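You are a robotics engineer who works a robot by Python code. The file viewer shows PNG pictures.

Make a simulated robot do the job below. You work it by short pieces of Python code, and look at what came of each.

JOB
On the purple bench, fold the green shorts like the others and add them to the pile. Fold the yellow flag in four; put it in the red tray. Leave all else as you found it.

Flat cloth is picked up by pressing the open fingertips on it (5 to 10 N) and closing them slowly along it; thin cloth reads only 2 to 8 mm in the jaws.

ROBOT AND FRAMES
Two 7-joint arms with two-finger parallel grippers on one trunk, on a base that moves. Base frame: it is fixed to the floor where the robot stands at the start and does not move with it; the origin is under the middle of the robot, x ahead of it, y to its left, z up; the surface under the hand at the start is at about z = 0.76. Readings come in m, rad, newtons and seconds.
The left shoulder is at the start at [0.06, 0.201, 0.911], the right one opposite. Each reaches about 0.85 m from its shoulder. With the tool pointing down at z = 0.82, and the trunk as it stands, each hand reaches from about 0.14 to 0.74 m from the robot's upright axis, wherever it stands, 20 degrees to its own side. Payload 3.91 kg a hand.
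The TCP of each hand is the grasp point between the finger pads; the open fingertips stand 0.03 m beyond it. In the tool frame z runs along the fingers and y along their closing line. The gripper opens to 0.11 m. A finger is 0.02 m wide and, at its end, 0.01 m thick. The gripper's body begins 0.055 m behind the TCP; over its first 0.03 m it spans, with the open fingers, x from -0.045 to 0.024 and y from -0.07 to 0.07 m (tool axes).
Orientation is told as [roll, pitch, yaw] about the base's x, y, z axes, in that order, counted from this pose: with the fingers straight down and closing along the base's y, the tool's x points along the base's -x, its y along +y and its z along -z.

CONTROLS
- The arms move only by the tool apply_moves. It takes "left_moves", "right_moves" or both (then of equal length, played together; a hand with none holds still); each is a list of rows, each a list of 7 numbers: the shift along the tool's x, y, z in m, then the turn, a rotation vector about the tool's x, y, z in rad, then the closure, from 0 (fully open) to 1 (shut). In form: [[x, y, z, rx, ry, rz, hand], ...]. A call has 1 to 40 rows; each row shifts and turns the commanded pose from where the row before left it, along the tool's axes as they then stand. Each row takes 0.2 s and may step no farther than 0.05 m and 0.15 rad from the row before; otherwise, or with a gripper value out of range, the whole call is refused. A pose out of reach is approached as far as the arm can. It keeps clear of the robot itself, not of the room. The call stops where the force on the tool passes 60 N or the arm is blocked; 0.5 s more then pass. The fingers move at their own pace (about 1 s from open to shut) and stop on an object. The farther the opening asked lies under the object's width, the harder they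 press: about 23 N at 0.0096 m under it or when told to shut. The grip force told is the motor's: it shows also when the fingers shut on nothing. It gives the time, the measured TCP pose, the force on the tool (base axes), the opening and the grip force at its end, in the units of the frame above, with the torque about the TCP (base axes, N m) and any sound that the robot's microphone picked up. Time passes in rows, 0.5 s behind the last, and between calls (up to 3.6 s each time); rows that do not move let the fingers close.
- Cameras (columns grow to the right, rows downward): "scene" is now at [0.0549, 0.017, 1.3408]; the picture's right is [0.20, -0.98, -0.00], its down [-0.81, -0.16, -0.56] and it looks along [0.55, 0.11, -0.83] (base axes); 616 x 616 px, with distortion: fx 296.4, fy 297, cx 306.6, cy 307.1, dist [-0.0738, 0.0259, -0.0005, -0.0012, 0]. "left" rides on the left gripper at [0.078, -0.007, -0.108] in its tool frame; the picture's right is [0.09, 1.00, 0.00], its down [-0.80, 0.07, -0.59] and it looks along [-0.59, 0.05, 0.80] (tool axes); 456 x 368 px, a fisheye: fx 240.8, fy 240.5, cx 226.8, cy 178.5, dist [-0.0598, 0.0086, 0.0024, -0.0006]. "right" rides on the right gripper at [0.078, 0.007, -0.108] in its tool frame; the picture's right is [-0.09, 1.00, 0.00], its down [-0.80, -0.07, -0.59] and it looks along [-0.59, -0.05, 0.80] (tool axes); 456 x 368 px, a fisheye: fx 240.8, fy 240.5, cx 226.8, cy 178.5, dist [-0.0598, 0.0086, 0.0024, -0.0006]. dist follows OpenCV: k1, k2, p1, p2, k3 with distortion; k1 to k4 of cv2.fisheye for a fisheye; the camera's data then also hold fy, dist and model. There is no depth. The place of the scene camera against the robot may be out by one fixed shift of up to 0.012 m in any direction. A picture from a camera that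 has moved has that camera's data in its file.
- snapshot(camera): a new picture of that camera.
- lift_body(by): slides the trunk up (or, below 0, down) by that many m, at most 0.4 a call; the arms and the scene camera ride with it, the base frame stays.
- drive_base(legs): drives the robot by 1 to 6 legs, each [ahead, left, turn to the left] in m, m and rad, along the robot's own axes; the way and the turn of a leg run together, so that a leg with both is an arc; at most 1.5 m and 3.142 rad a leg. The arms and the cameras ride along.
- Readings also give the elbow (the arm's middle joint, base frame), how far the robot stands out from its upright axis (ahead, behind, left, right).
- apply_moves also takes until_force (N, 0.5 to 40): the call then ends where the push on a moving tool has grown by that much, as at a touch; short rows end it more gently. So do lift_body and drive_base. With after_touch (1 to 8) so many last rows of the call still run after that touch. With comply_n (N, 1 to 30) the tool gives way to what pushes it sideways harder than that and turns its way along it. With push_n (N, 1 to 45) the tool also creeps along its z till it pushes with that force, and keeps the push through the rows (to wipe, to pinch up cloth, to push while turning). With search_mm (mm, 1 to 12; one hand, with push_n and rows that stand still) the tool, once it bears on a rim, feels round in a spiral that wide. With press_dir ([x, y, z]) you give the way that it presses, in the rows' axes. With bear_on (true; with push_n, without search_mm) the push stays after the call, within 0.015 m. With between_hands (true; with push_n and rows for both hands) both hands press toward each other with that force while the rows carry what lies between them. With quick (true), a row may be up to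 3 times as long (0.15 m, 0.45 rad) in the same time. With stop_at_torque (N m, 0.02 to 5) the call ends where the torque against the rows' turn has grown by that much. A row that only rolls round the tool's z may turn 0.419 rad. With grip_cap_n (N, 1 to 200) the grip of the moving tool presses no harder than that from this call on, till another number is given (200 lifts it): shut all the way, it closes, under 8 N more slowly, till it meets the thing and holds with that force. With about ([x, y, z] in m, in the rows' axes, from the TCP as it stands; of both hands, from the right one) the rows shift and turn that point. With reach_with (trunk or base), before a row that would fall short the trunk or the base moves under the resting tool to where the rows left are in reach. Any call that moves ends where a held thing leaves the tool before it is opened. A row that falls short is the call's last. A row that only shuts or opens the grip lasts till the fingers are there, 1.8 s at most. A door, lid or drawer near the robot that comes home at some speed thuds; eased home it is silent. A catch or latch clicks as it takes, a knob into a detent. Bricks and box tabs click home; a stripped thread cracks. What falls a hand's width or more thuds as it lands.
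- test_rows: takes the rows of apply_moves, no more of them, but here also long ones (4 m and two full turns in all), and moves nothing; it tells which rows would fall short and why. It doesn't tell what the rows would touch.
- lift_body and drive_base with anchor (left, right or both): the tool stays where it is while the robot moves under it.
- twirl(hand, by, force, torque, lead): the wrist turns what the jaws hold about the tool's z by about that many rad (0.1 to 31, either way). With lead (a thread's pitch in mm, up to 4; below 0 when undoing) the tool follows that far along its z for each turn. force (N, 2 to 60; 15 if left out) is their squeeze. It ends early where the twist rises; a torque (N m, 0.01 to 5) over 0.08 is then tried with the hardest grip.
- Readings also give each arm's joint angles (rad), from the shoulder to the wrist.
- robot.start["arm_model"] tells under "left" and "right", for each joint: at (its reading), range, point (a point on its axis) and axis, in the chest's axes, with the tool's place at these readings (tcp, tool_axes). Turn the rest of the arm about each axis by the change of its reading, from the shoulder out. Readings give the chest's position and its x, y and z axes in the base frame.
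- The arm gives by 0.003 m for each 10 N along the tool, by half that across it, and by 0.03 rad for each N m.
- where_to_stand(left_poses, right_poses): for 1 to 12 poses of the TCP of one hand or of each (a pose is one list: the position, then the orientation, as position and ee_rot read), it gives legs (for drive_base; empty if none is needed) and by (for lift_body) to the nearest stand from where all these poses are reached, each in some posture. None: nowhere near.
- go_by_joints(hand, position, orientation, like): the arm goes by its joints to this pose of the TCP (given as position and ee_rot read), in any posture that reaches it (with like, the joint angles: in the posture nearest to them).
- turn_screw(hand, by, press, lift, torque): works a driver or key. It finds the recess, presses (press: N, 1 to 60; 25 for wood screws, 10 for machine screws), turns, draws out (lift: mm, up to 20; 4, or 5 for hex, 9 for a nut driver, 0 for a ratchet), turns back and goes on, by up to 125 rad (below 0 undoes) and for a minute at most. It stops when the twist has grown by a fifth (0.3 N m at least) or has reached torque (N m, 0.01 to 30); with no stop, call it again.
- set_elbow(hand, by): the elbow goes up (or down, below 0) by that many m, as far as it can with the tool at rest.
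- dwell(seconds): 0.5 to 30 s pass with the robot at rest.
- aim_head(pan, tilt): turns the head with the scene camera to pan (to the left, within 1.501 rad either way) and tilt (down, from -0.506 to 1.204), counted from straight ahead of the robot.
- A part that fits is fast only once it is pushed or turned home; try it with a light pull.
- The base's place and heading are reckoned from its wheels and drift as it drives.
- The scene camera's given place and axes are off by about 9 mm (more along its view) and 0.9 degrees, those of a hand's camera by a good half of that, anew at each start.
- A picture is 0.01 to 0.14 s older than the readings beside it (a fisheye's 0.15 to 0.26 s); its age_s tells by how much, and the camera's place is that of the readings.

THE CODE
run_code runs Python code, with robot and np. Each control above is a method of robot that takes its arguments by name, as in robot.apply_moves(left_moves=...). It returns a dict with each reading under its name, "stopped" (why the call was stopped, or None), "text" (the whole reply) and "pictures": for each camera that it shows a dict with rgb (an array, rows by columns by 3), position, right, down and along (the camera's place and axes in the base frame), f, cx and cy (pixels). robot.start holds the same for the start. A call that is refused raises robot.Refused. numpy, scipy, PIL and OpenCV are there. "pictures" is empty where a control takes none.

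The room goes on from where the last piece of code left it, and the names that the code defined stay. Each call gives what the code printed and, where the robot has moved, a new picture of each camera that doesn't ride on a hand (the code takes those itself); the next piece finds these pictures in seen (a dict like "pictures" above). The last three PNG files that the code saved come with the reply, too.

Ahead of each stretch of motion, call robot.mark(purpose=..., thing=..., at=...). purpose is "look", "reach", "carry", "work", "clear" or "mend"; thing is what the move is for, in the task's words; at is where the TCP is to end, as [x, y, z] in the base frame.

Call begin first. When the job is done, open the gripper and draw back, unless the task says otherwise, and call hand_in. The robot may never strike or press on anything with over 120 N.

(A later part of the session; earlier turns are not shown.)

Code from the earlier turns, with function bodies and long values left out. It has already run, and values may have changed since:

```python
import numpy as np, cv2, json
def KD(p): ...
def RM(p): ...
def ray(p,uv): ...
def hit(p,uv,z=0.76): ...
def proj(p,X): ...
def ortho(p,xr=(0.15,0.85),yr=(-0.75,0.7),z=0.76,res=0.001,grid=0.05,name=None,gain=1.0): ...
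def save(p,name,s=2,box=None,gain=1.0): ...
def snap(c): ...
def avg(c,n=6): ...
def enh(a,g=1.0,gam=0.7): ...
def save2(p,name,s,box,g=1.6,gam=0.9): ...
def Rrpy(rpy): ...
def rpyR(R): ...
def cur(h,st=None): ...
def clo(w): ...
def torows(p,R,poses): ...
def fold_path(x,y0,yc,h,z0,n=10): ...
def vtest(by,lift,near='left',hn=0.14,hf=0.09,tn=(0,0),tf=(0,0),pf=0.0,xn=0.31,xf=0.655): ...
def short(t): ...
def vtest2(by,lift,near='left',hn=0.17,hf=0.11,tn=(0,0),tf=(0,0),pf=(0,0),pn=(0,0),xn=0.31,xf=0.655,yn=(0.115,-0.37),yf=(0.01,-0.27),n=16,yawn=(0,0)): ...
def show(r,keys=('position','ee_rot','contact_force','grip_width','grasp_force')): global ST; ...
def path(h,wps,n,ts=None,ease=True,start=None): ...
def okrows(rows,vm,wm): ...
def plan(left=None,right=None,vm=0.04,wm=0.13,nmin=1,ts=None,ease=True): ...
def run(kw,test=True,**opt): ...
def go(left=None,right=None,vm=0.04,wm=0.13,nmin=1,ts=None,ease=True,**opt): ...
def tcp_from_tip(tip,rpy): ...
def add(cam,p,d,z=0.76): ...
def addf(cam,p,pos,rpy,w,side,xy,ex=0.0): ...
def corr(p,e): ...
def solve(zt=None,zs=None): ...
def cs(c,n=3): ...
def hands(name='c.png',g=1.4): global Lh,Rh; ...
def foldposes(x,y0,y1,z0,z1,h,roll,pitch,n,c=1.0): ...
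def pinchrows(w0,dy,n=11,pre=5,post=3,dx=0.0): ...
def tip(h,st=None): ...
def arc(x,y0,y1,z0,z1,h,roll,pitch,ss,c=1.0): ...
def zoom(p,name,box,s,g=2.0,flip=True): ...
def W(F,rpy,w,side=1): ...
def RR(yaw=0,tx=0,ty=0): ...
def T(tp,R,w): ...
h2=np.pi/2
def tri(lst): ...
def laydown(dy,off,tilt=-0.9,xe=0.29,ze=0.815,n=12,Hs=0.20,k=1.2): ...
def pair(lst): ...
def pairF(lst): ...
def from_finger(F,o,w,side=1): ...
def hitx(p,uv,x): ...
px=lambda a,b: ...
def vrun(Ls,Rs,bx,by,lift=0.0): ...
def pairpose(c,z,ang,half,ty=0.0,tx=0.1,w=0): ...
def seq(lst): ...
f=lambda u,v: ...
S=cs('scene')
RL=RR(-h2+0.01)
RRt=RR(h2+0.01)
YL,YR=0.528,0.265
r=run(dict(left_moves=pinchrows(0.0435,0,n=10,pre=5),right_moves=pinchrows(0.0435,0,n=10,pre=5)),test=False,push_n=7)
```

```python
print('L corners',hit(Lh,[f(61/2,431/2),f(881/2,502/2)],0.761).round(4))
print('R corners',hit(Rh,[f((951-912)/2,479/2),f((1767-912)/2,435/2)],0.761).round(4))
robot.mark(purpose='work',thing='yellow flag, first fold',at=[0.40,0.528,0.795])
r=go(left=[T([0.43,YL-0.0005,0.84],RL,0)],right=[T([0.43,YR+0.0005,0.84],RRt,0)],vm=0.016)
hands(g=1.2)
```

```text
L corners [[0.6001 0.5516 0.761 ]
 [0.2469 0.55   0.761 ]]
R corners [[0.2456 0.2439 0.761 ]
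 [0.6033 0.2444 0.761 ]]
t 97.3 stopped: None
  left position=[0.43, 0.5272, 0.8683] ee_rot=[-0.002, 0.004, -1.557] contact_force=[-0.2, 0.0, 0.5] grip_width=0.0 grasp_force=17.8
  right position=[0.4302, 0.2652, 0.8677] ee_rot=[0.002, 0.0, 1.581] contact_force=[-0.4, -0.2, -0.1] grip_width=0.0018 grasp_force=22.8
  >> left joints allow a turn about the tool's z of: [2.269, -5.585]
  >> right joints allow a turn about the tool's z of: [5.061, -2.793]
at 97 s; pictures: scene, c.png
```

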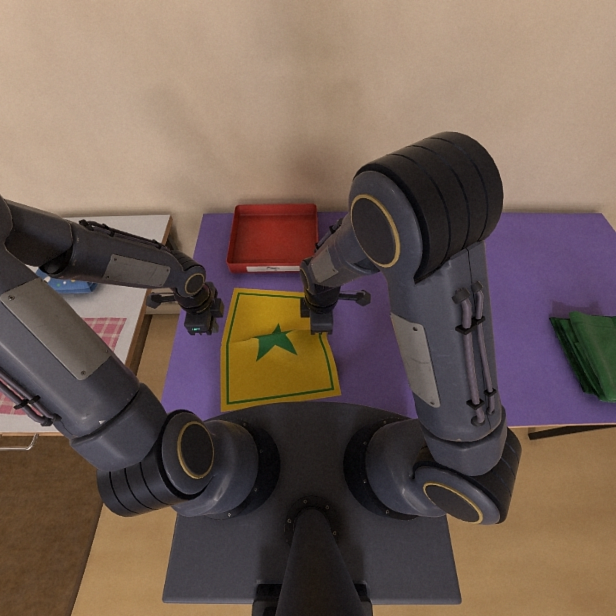

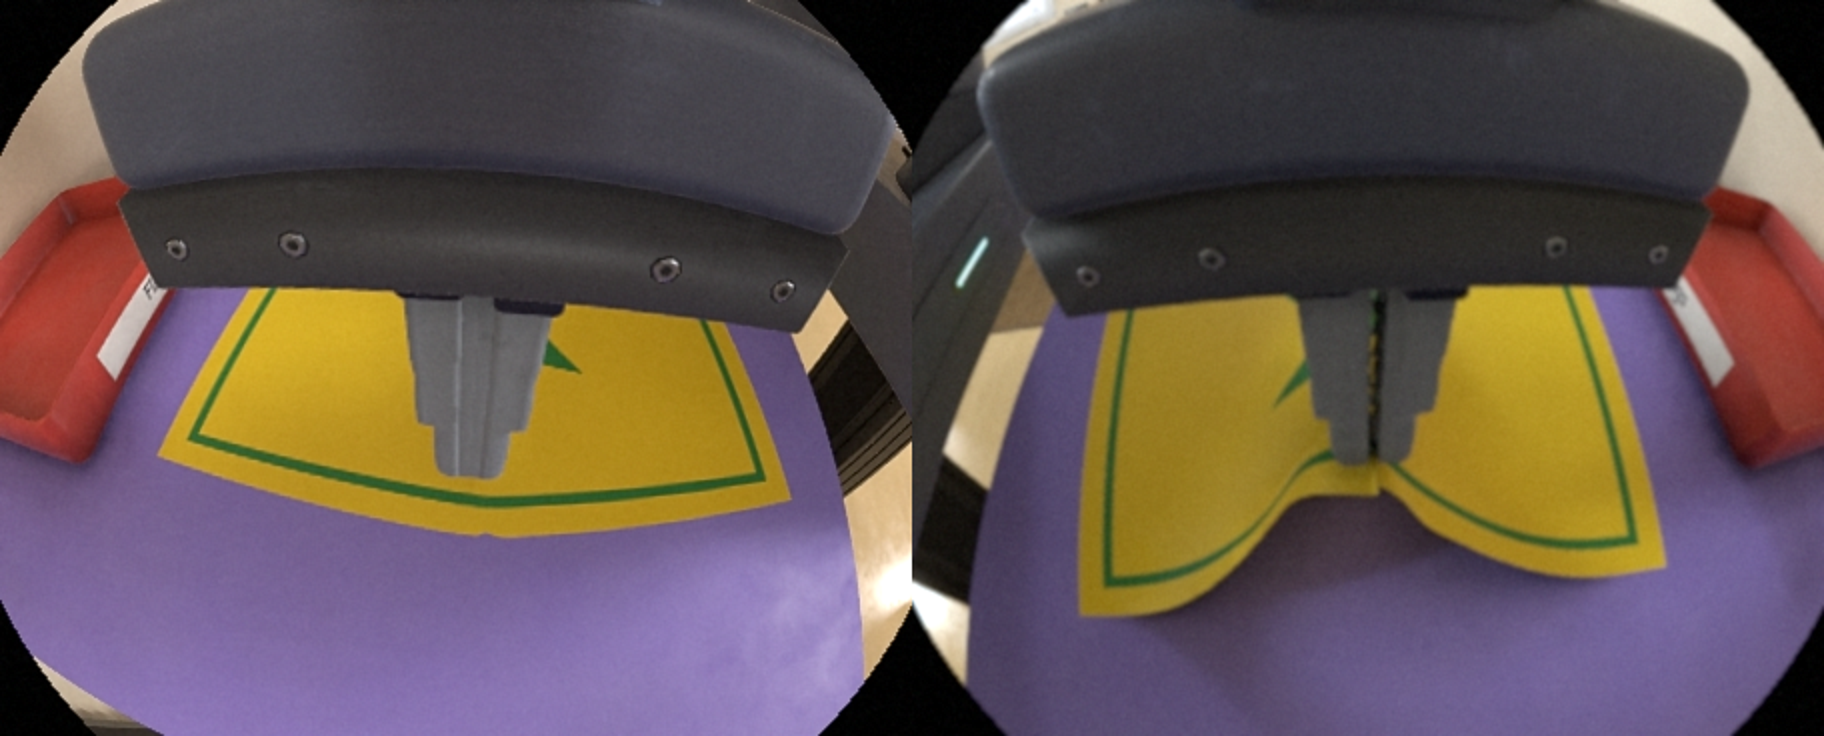

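```python
zoom(Lh,'a.png',(190,210,300,290),10,g=1.3)
S=cs('scene'); ortho(S,name='b.png',xr=(0.2,0.68),yr=(0.18,0.62),z=0.761,res=0.0005,grid=0.05,gain=1.3)
ortho(Lh,name='c.png',xr=(0.2,0.68),yr=(0.35,0.62),z=0.761,res=0.0005,grid=0.02,gain=1.1)
```

```text
at 97 s; pictures: a.png, b.png, c.png
```

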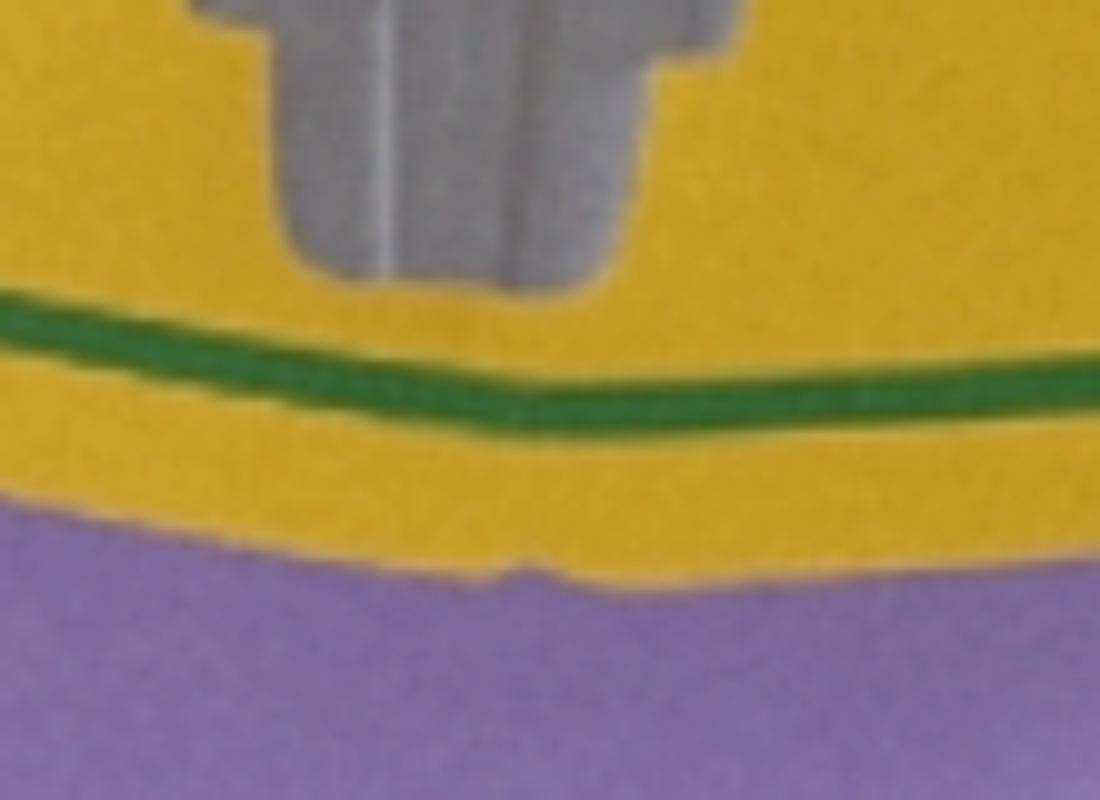

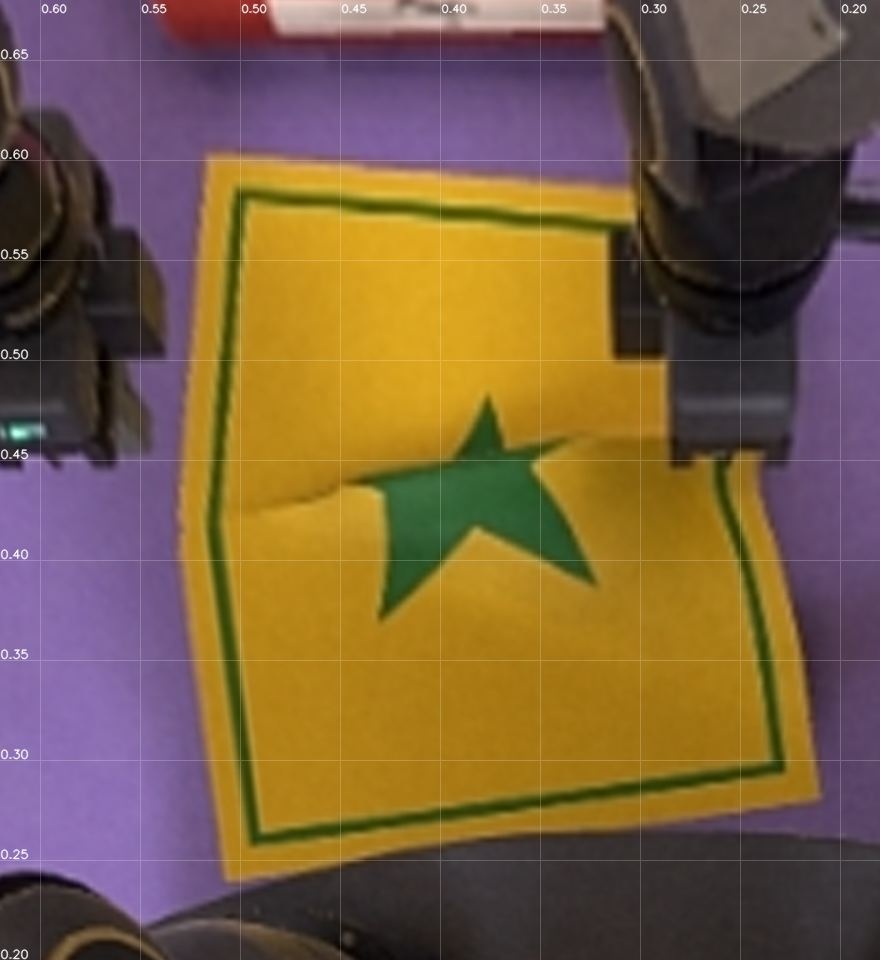

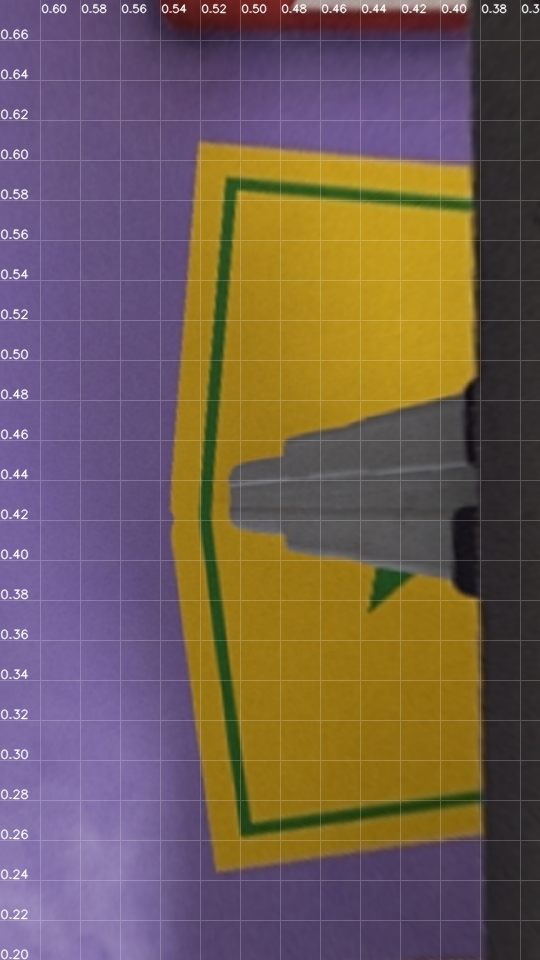

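```python
robot.mark(purpose='mend',thing='yellow flag, flat pleat at the left edge',at=[0.421,0.513,0.791])
r=go(left=[T([0.421,0.514,0.785],RL,0.042),T([0.421,0.513,0.772],RL,0.042)],vm=0.015)
r=go(left=[T([0.421,0.513,0.756],RL,0.042)],vm=0.006,ease=False,until_force=3)
c0=clo(0.042); c1=clo(0.082)
rows=[[0,0,0,0,0,0,c0]]*3+[[0,0,0,0,0,0,c0+(c1-c0)*i/8] for i in range(1,9)]
r=run(dict(left_moves=rows),test=False,push_n=5)
hands(g=1.2)
ortho(Lh,name='a.png',xr=(0.2,0.68),yr=(0.38,0.62),z=0.761,res=0.0005,grid=0.02,gain=1.1)
S=cs('scene'); ortho(S,name='b.png',xr=(0.2,0.68),yr=(0.18,0.62),z=0.761,res=0.0005,grid=0.05,gain=1.3)
```

```text
t 99.0 stopped: None
  left position=[0.4207, 0.5133, 0.8012] ee_rot=[0.004, 0.0, -1.566] contact_force=[-0.2, -0.2, 0.4] grip_width=0.042 grasp_force=0.0
  right position=[0.4303, 0.2652, 0.8676] ee_rot=[0.0, 0.0, 1.581] contact_force=[-0.1, -0.2, 0.0] grip_width=0.0018 grasp_force=22.9
  >> left joints allow a turn about the tool's z of: [2.443, -5.76]
t 100.2 stopped: stopped in row 3 (left hand): the force on the tool changed by as much as was asked; the commanded pose now lies on the row's line, as far along as the tool got
  left position=[0.4216, 0.5128, 0.7913] ee_rot=[0.002, 0.0, -1.557] contact_force=[-0.3, -0.2, 1.1] grip_width=0.042 grasp_force=0.1
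  right position=[0.4304, 0.2651, 0.8676] ee_rot=[0.0, 0.0, 1.581] contact_force=[0.1, 0.0, 0.0] grip_width=0.0018 grasp_force=23.0
  >> left joints allow a turn about the tool's z of: [2.618, -5.76]
  >> stopped in row 3 (left hand): the force on the tool changed by as much as was asked; the commanded pose now lies on the row's line, as far along as the tool got
t 103.0 stopped: None
  left position=[0.4215, 0.513, 0.7912] ee_rot=[0.0, -0.002, -1.56] contact_force=[-0.7, -1.3, 3.2] grip_width=0.0813 grasp_force=0.0
  right position=[0.4304, 0.2652, 0.8674] ee_rot=[0.002, 0.0, 1.581] contact_force=[-0.2, 0.3, -0.3] grip_width=0.0018 grasp_force=23.6
  >> left joints allow a turn about the tool's z of: [2.618, -5.76]
at 103 s; pictures: scene, c.png, a.png, b.png
```

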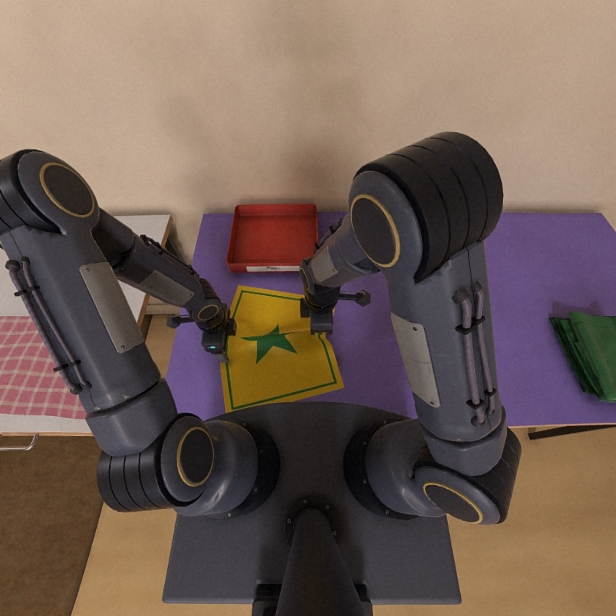

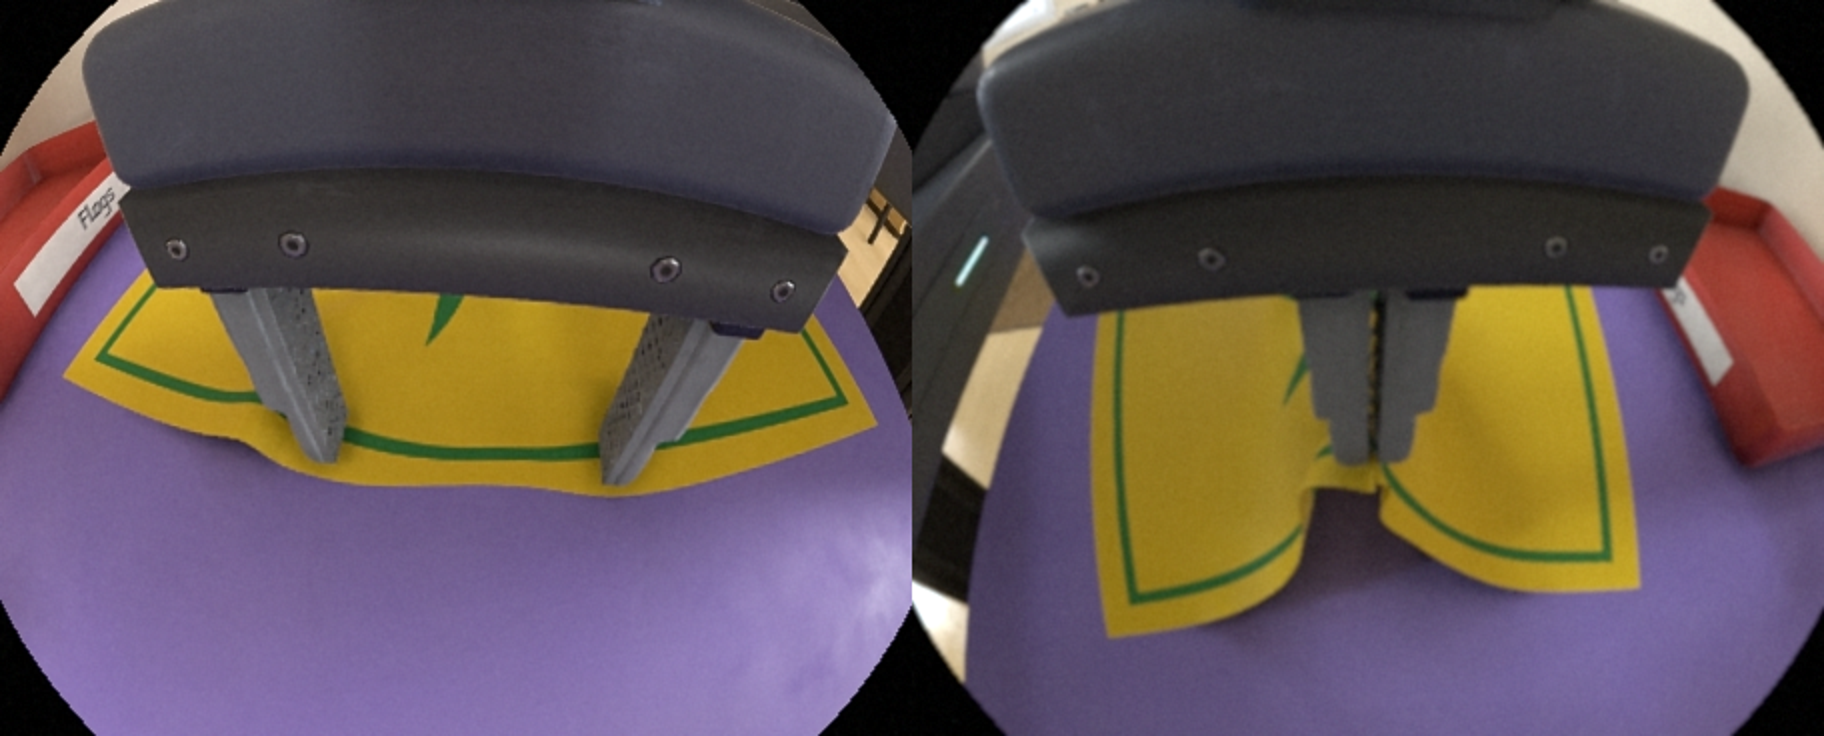

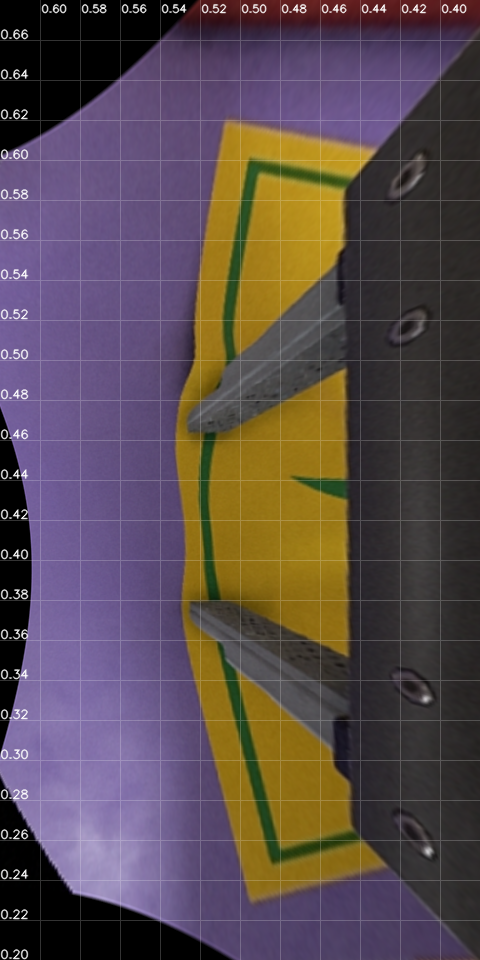

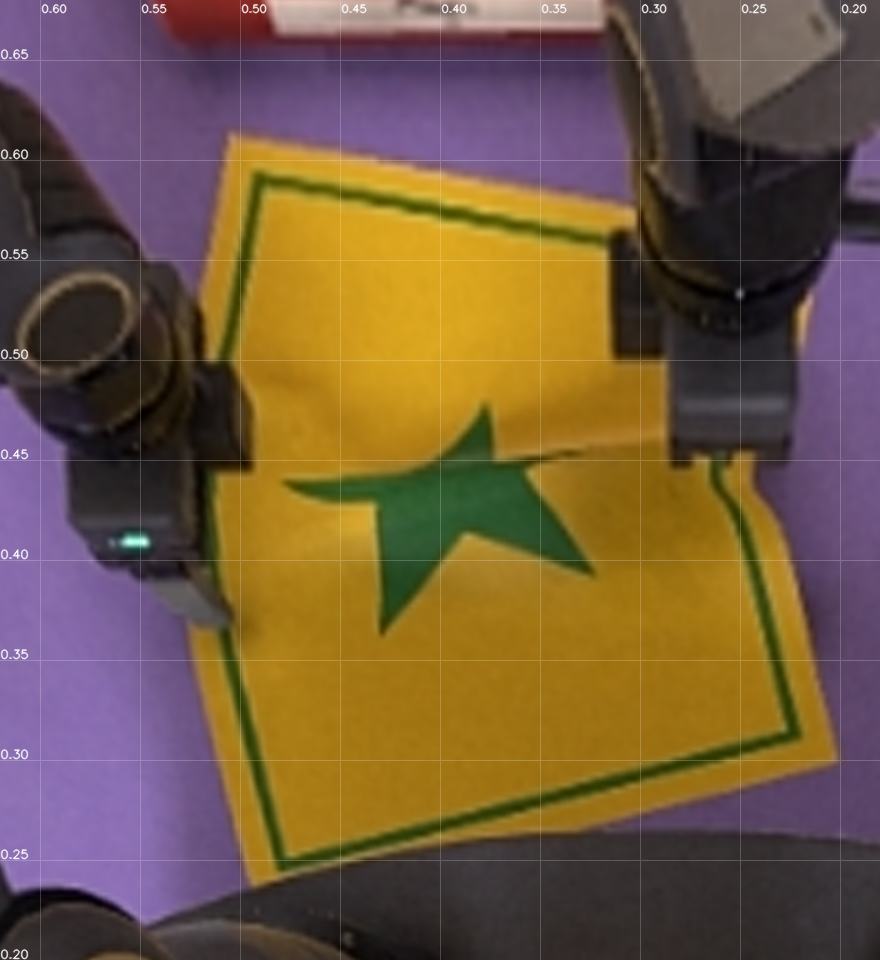

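```python
r=run(dict(left_moves=pinchrows(0.082,0,n=20,pre=2)),test=False,push_n=6)
hands(g=1.2)
zoom(Lh,'a.png',(170,150,310,290),7,g=1.3)
```

```text
t 118.8 stopped: None
  left position=[0.4215, 0.513, 0.7911] ee_rot=[0.0, -0.002, -1.56] contact_force=[-0.6, 0.4, 5.8] grip_width=0.002 grasp_force=22.6
  right position=[0.4303, 0.2651, 0.8676] ee_rot=[0.0, 0.0, 1.581] contact_force=[0.1, 0.0, -0.1] grip_width=0.0018 grasp_force=23.5
  >> left joints allow a turn about the tool's z of: [2.618, -5.76]
at 119 s; pictures: scene, c.png, a.png
```

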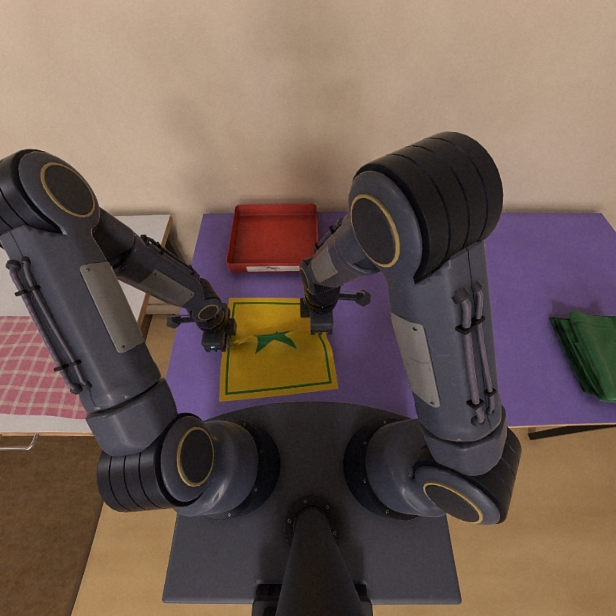

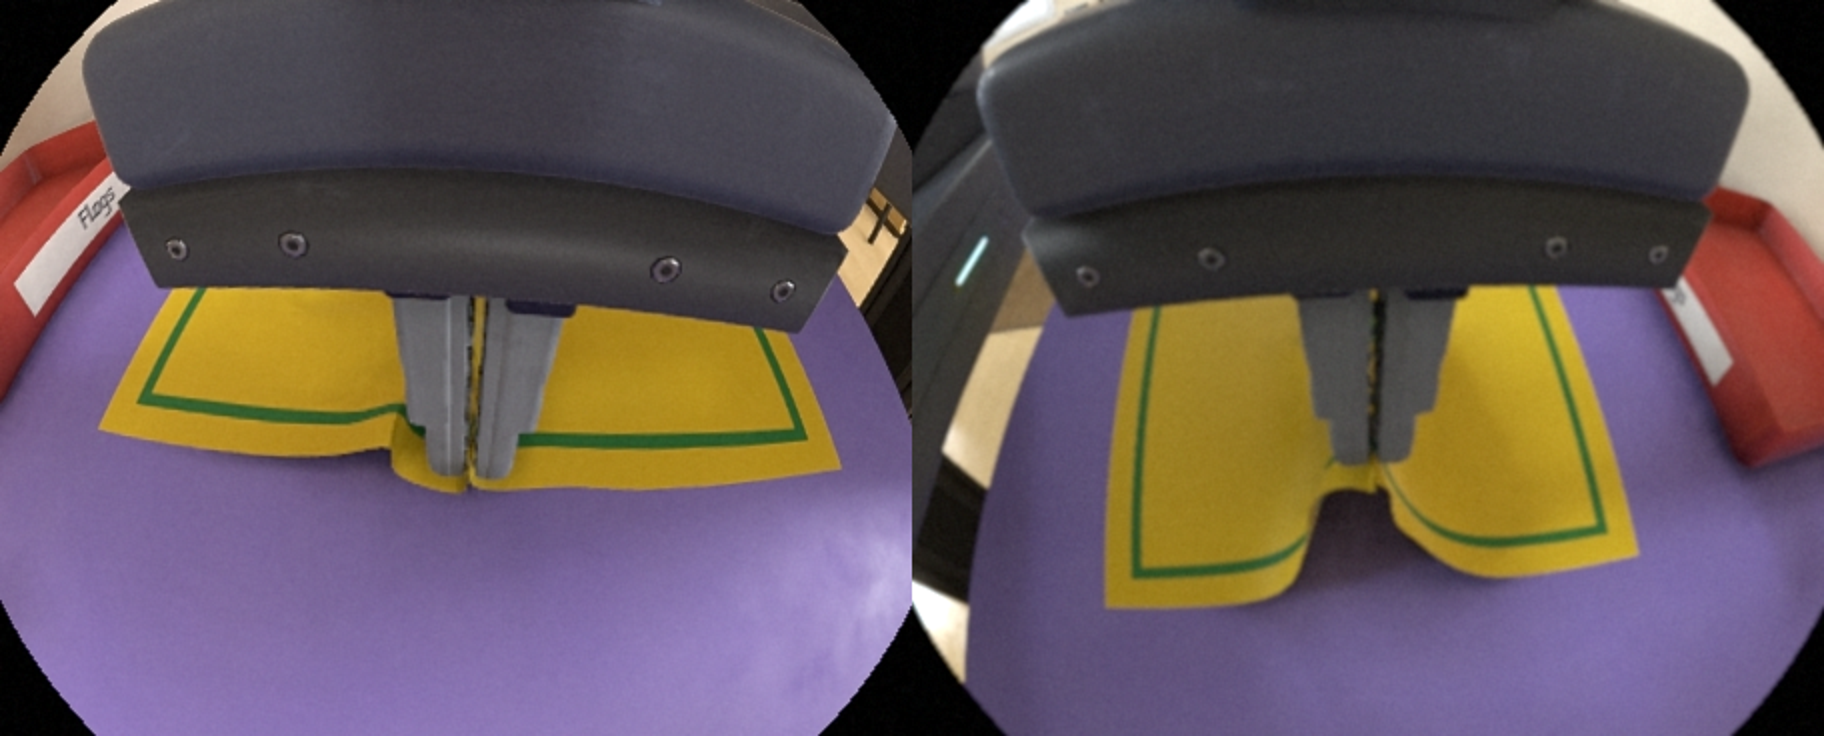

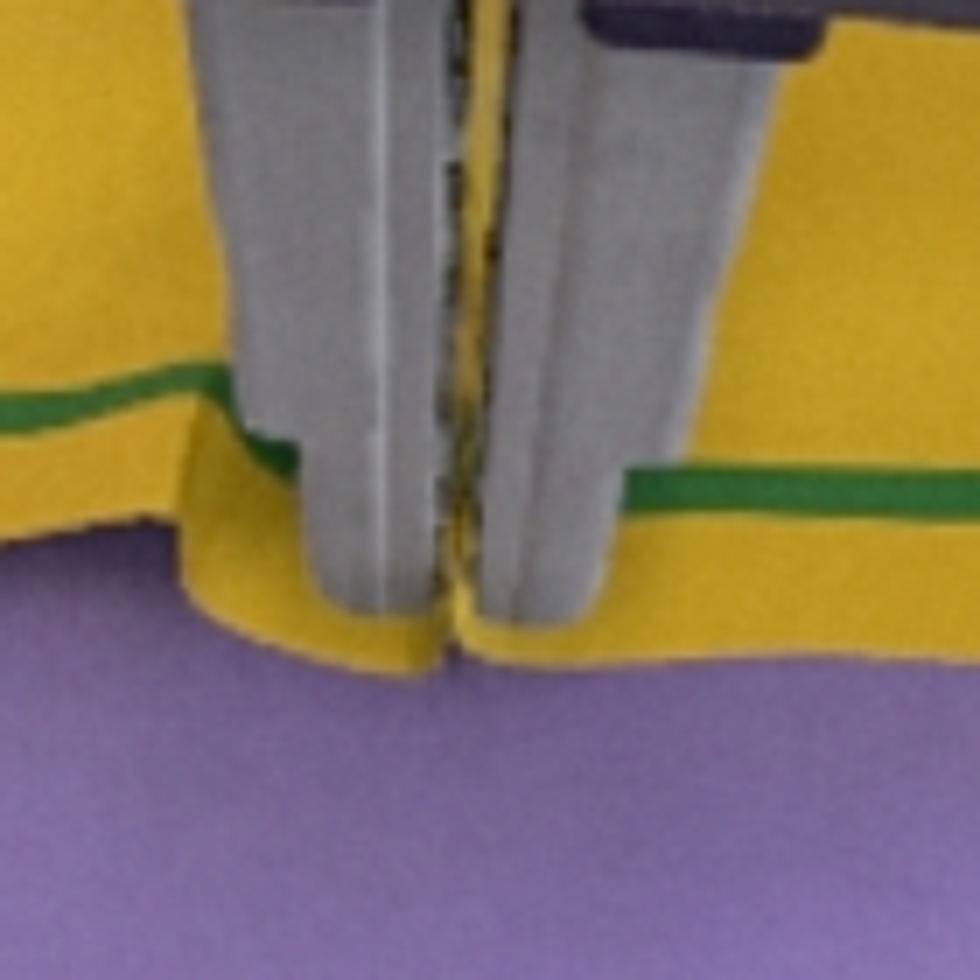

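```python
YL,YR=0.525,0.265
def pair2(lst):
    # (x,z,tilt,blend): right tips; the left tips are 0.019 farther from the fold
    return dict(left=[T([x+0.019*np.sin(b),YL,z-0.019*np.cos(b)],RR(-h2,0,ty),0) for x,z,ty,b in lst],right=[T([x,YR,z],RR(h2,0,ty),0) for x,z,ty,b in lst])
A=[(0.435,0.875,0,0),(0.47,0.95,0,0),(0.56,0.965,-0.08,0.08),(0.632,0.958,-0.15,0.15)]
B=[(0.607,0.928,-0.22,0.25),(0.53,0.875,-0.4,0.5),(0.462,0.818,-0.6,0.9),(0.421,0.775,-0.68,1.5)]
kw=plan(**pair2(A+B),vm=0.04); print(len(kw['left_moves']),short(robot.test_rows(**kw)))
robot.mark(purpose='work',thing='yellow flag, first fold',at=[0.42,0.525,0.797])
p=pair2(A); p['left'][0]=T([0.43,0.522,0.845],RL,0)
r=go(**p,vm=0.022,ts=[0.24,0.52,0.78,1])
hands(g=1.2)
S=cs('scene'); zoom(S,'a.png',(190,190,370,370),5,g=1.3,flip=False)
```

```text
25 {}
t 123.7 stopped: None
  left position=[0.6306, 0.5248, 0.967] ee_rot=[0.148, 0.002, -1.569] contact_force=[-0.5, -0.2, 0.5] grip_width=0.002 grasp_force=23.5
  right position=[0.6281, 0.2651, 0.9869] ee_rot=[-0.154, -0.004, 1.574] contact_force=[-0.3, -0.5, 0.4] grip_width=0.0018 grasp_force=23.0
  >> left joints allow a turn about the tool's z of: [1.92, -5.236]
  >> right joints allow a turn about the tool's z of: [4.887, -2.094]
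at 125 s; pictures: scene, c.png, a.png
```

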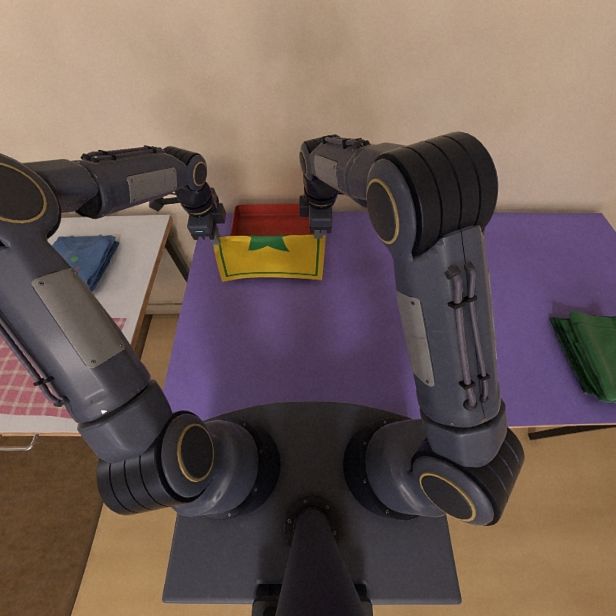

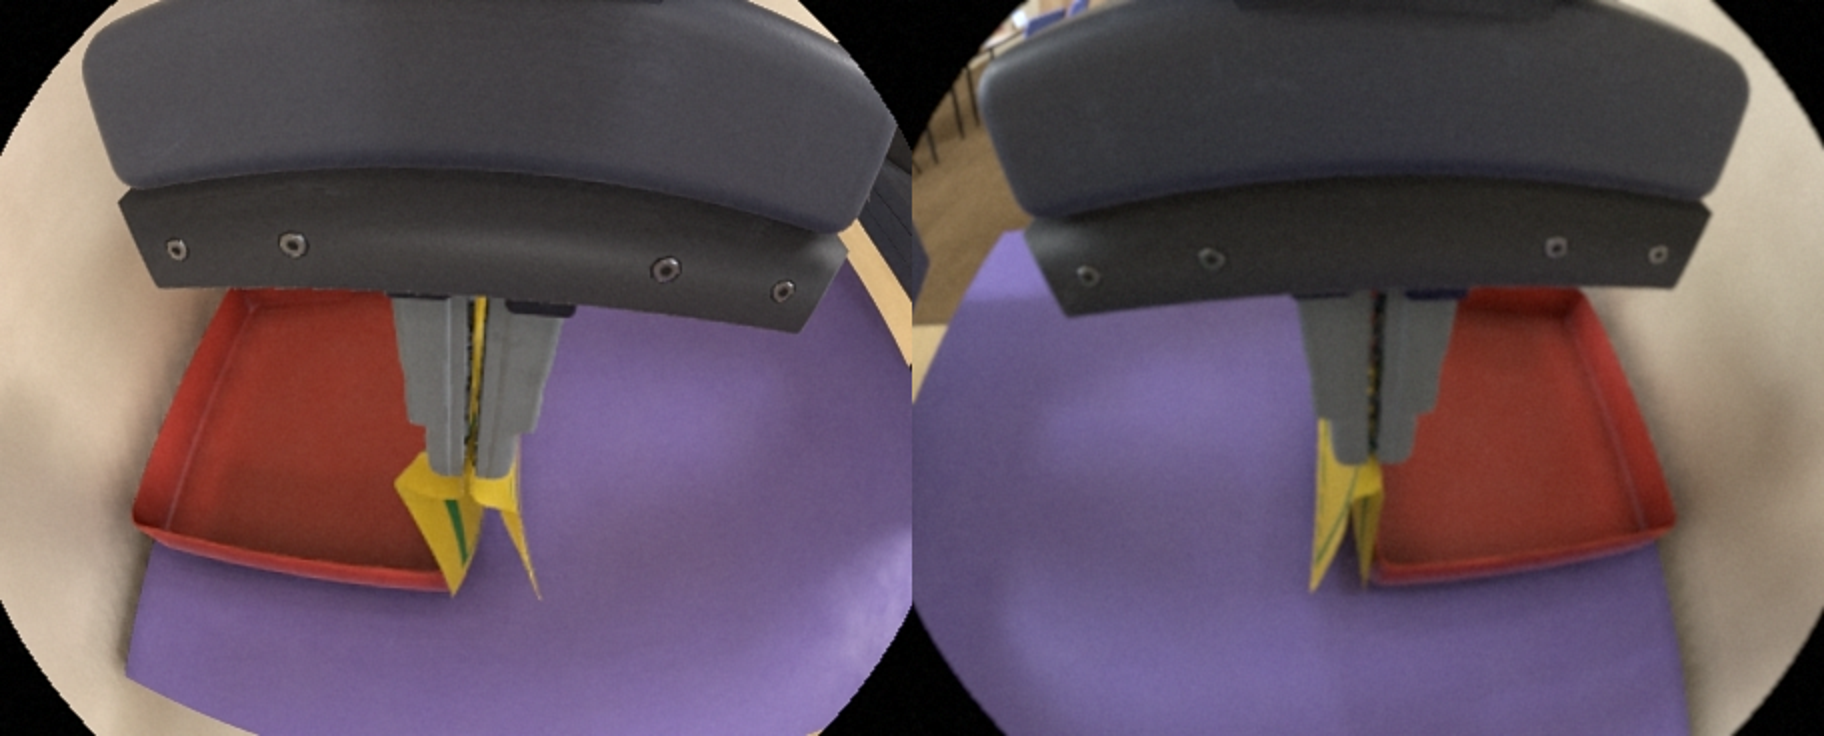

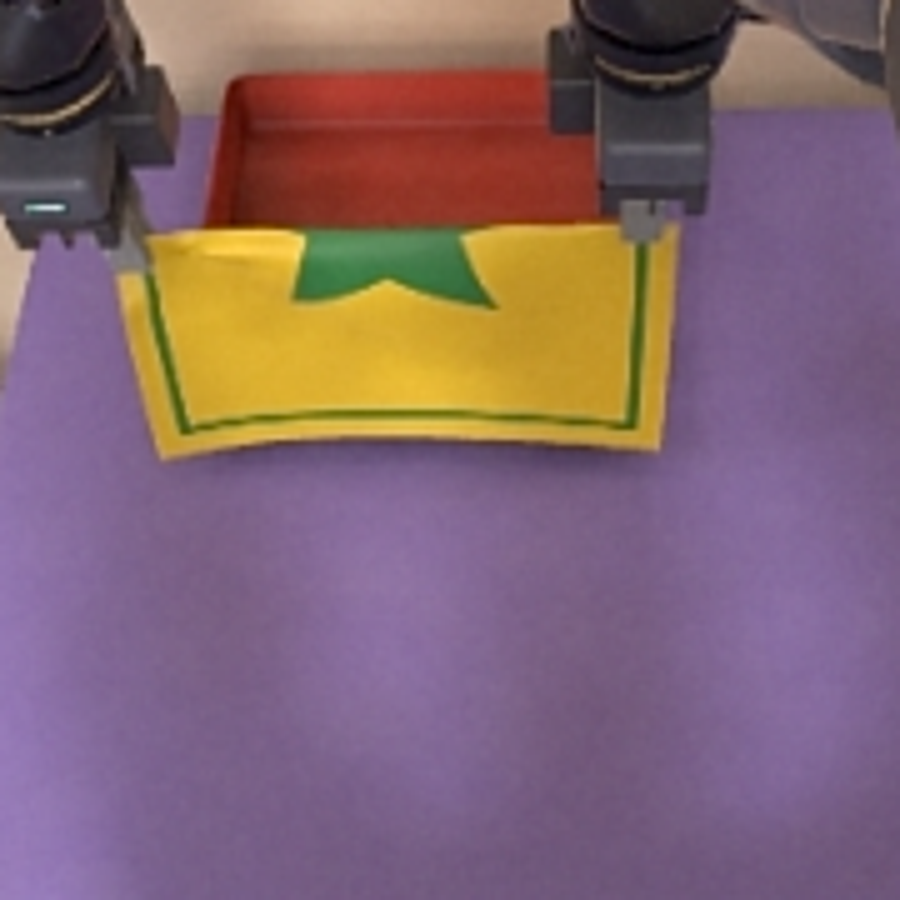

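```python
B=[(0.612,0.936,-0.2,0.2),(0.535,0.90,-0.35,0.4),(0.458,0.83,-0.55,0.8),(0.412,0.773,-0.66,1.5)]
r=go(**pair2(B),vm=0.018)
hands(g=1.2)
S=cs('scene'); ortho(S,name='b.png',xr=(0.25,0.7),yr=(0.18,0.62),z=0.762,res=0.0005,grid=0.05,gain=1.3)
```

```text
t 129.8 stopped: None
  left position=[0.4131, 0.5255, 0.7945] ee_rot=[0.665, -0.005, -1.571] contact_force=[-0.2, -0.6, 0.3] grip_width=0.002 grasp_force=23.3
  right position=[0.3922, 0.2646, 0.7984] ee_rot=[-0.655, 0.002, 1.566] contact_force=[0.3, -0.1, -0.2] grip_width=0.0018 grasp_force=23.1
  >> left joints allow a turn about the tool's z of: [2.967, -3.84]
  >> right joints allow a turn about the tool's z of: [0.873, -1.396]
at 130 s; pictures: scene, c.png, b.png
```

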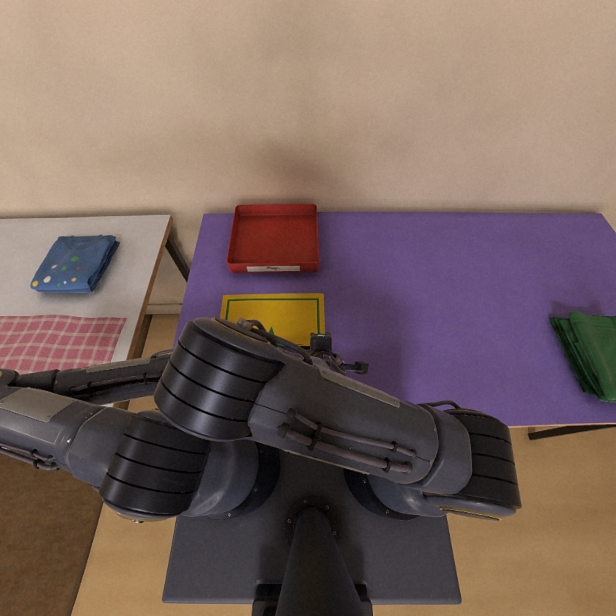

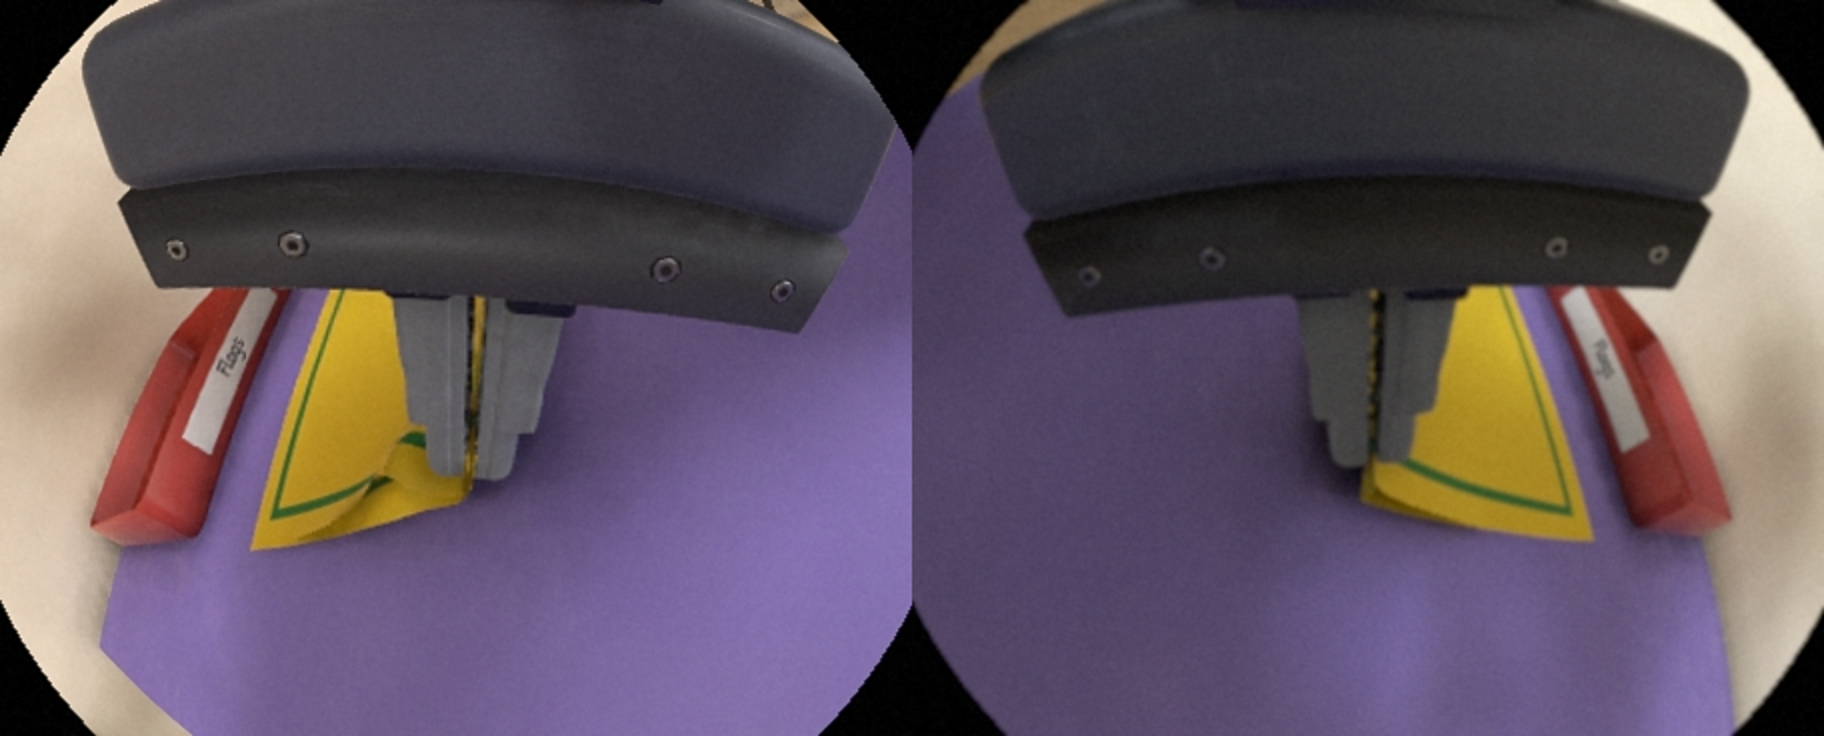

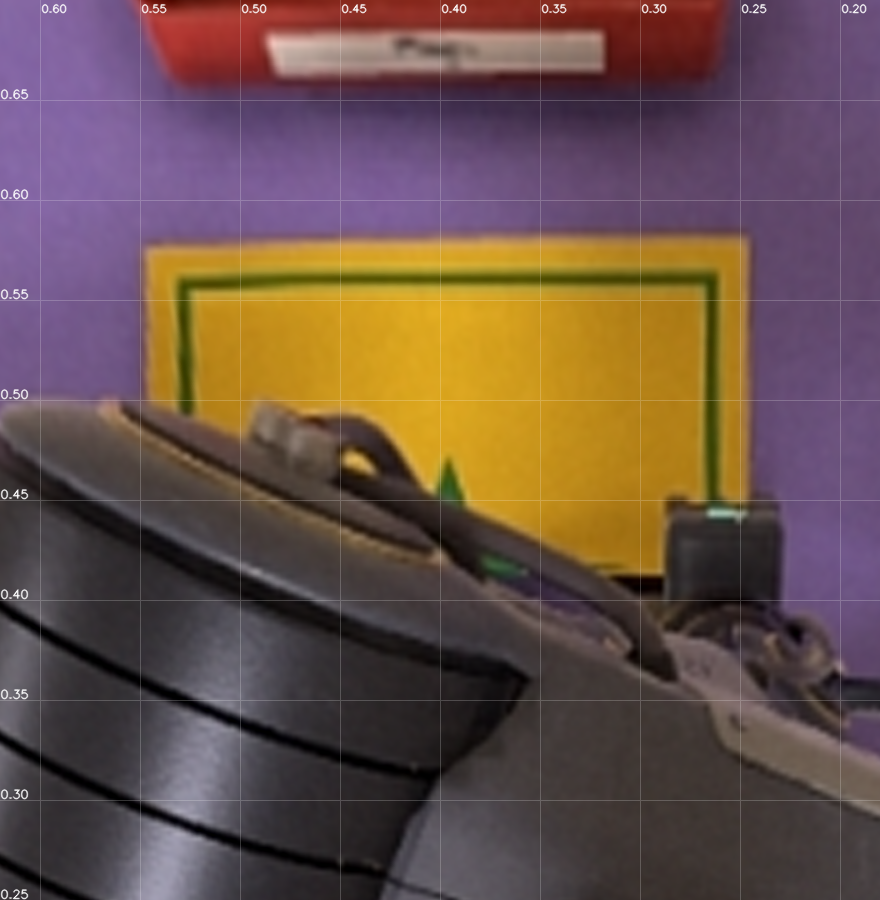

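```python
print(r['left_elbow'],r['right_elbow'],r['left_joint angles'],r['right_joint angles'],r['chest position'])
def pairF2(lst):
    return dict(left=[W([xl,YL,z],RR(-h2,0,ty),w,-1) for xl,xr,z,ty,w in lst],right=[W([xr,YR,z],RR(h2,0,ty),w,1) for xl,xr,z,ty,w in lst])
C=[(0.430,0.411,0.772,-0.64,0.016),(0.40,0.385,0.772,-0.45,0.018),(0.372,0.368,0.776,-0.28,0.02),(0.375,0.372,0.84,-0.1,0.04)]
kw=plan(**pairF2(C),vm=0.015,ts=[0.2,0.45,0.7,1],ease=False); print(len(kw['left_moves']),robot.test_rows(**kw)['text'])
```

```text
[0.201, 0.815, 1.035] [0.186, 0.375, 1.242] [1.337, 1.365, 0.853, 2.491, -2.866, 1.196, -0.061] [-1.368, 1.415, -0.553, 2.318, 0.37, -0.517, -0.764] [0.0591, 0.2905, 1.08]
23 every row is in reach
at 130 s; pictures: scene
```

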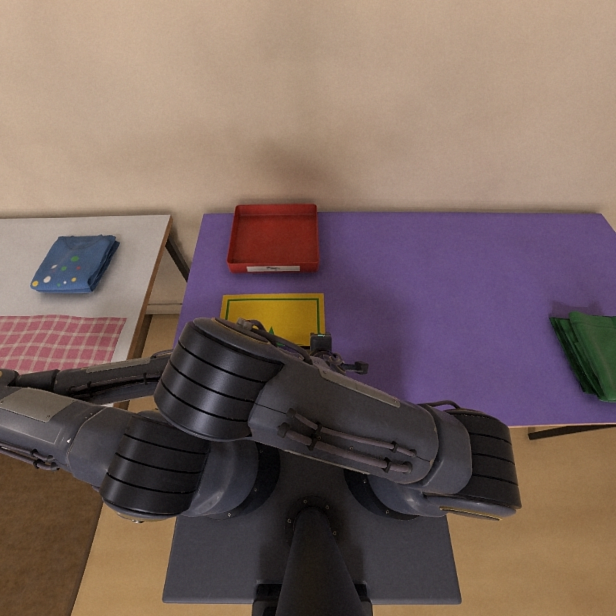

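```python
robot.mark(purpose='clear',thing='yellow flag',at=[0.38,0.525,0.87])
r=go(**pairF2(C),vm=0.02,ts=[0.18,0.42,0.64,1],ease=False)
print(r['left_elbow'],r['right_elbow'],r['left_joint angles'],r['right_joint angles'])
hands(g=1.2)
ortho(Lh,name='a.png',xr=(0.3,0.68),yr=(0.3,0.62),z=0.762,res=0.0005,grid=0.02,gain=1.1)
ortho(Rh,name='b.png',xr=(0.3,0.68),yr=(0.18,0.5),z=0.762,res=0.0005,grid=0.02,gain=1.1)
```

```text
t 133.3 stopped: None
  left position=[0.3916, 0.5243, 0.8718] ee_rot=[0.1, 0.0, -1.571] contact_force=[-0.5, -0.1, 0.1] grip_width=0.0398 grasp_force=0.1
  right position=[0.3889, 0.2653, 0.8723] ee_rot=[-0.099, 0.005, 1.576] contact_force=[0.3, 0.0, 0.0] grip_width=0.0395 grasp_force=0.1
  >> left joints allow a turn about the tool's z of: [2.443, -3.316]
  >> right joints allow a turn about the tool's z of: [5.061, -3.142]
[0.243, 0.788, 1.181] [0.256, 0.208, 1.363] [1.122, 0.948, 1.229, 2.349, -1.576, 1.19, -0.412] [-0.991, 0.85, -0.464, 2.157, 0.005, 0.325, -0.962]
at 133 s; pictures: scene, c.png, a.png, b.png
```

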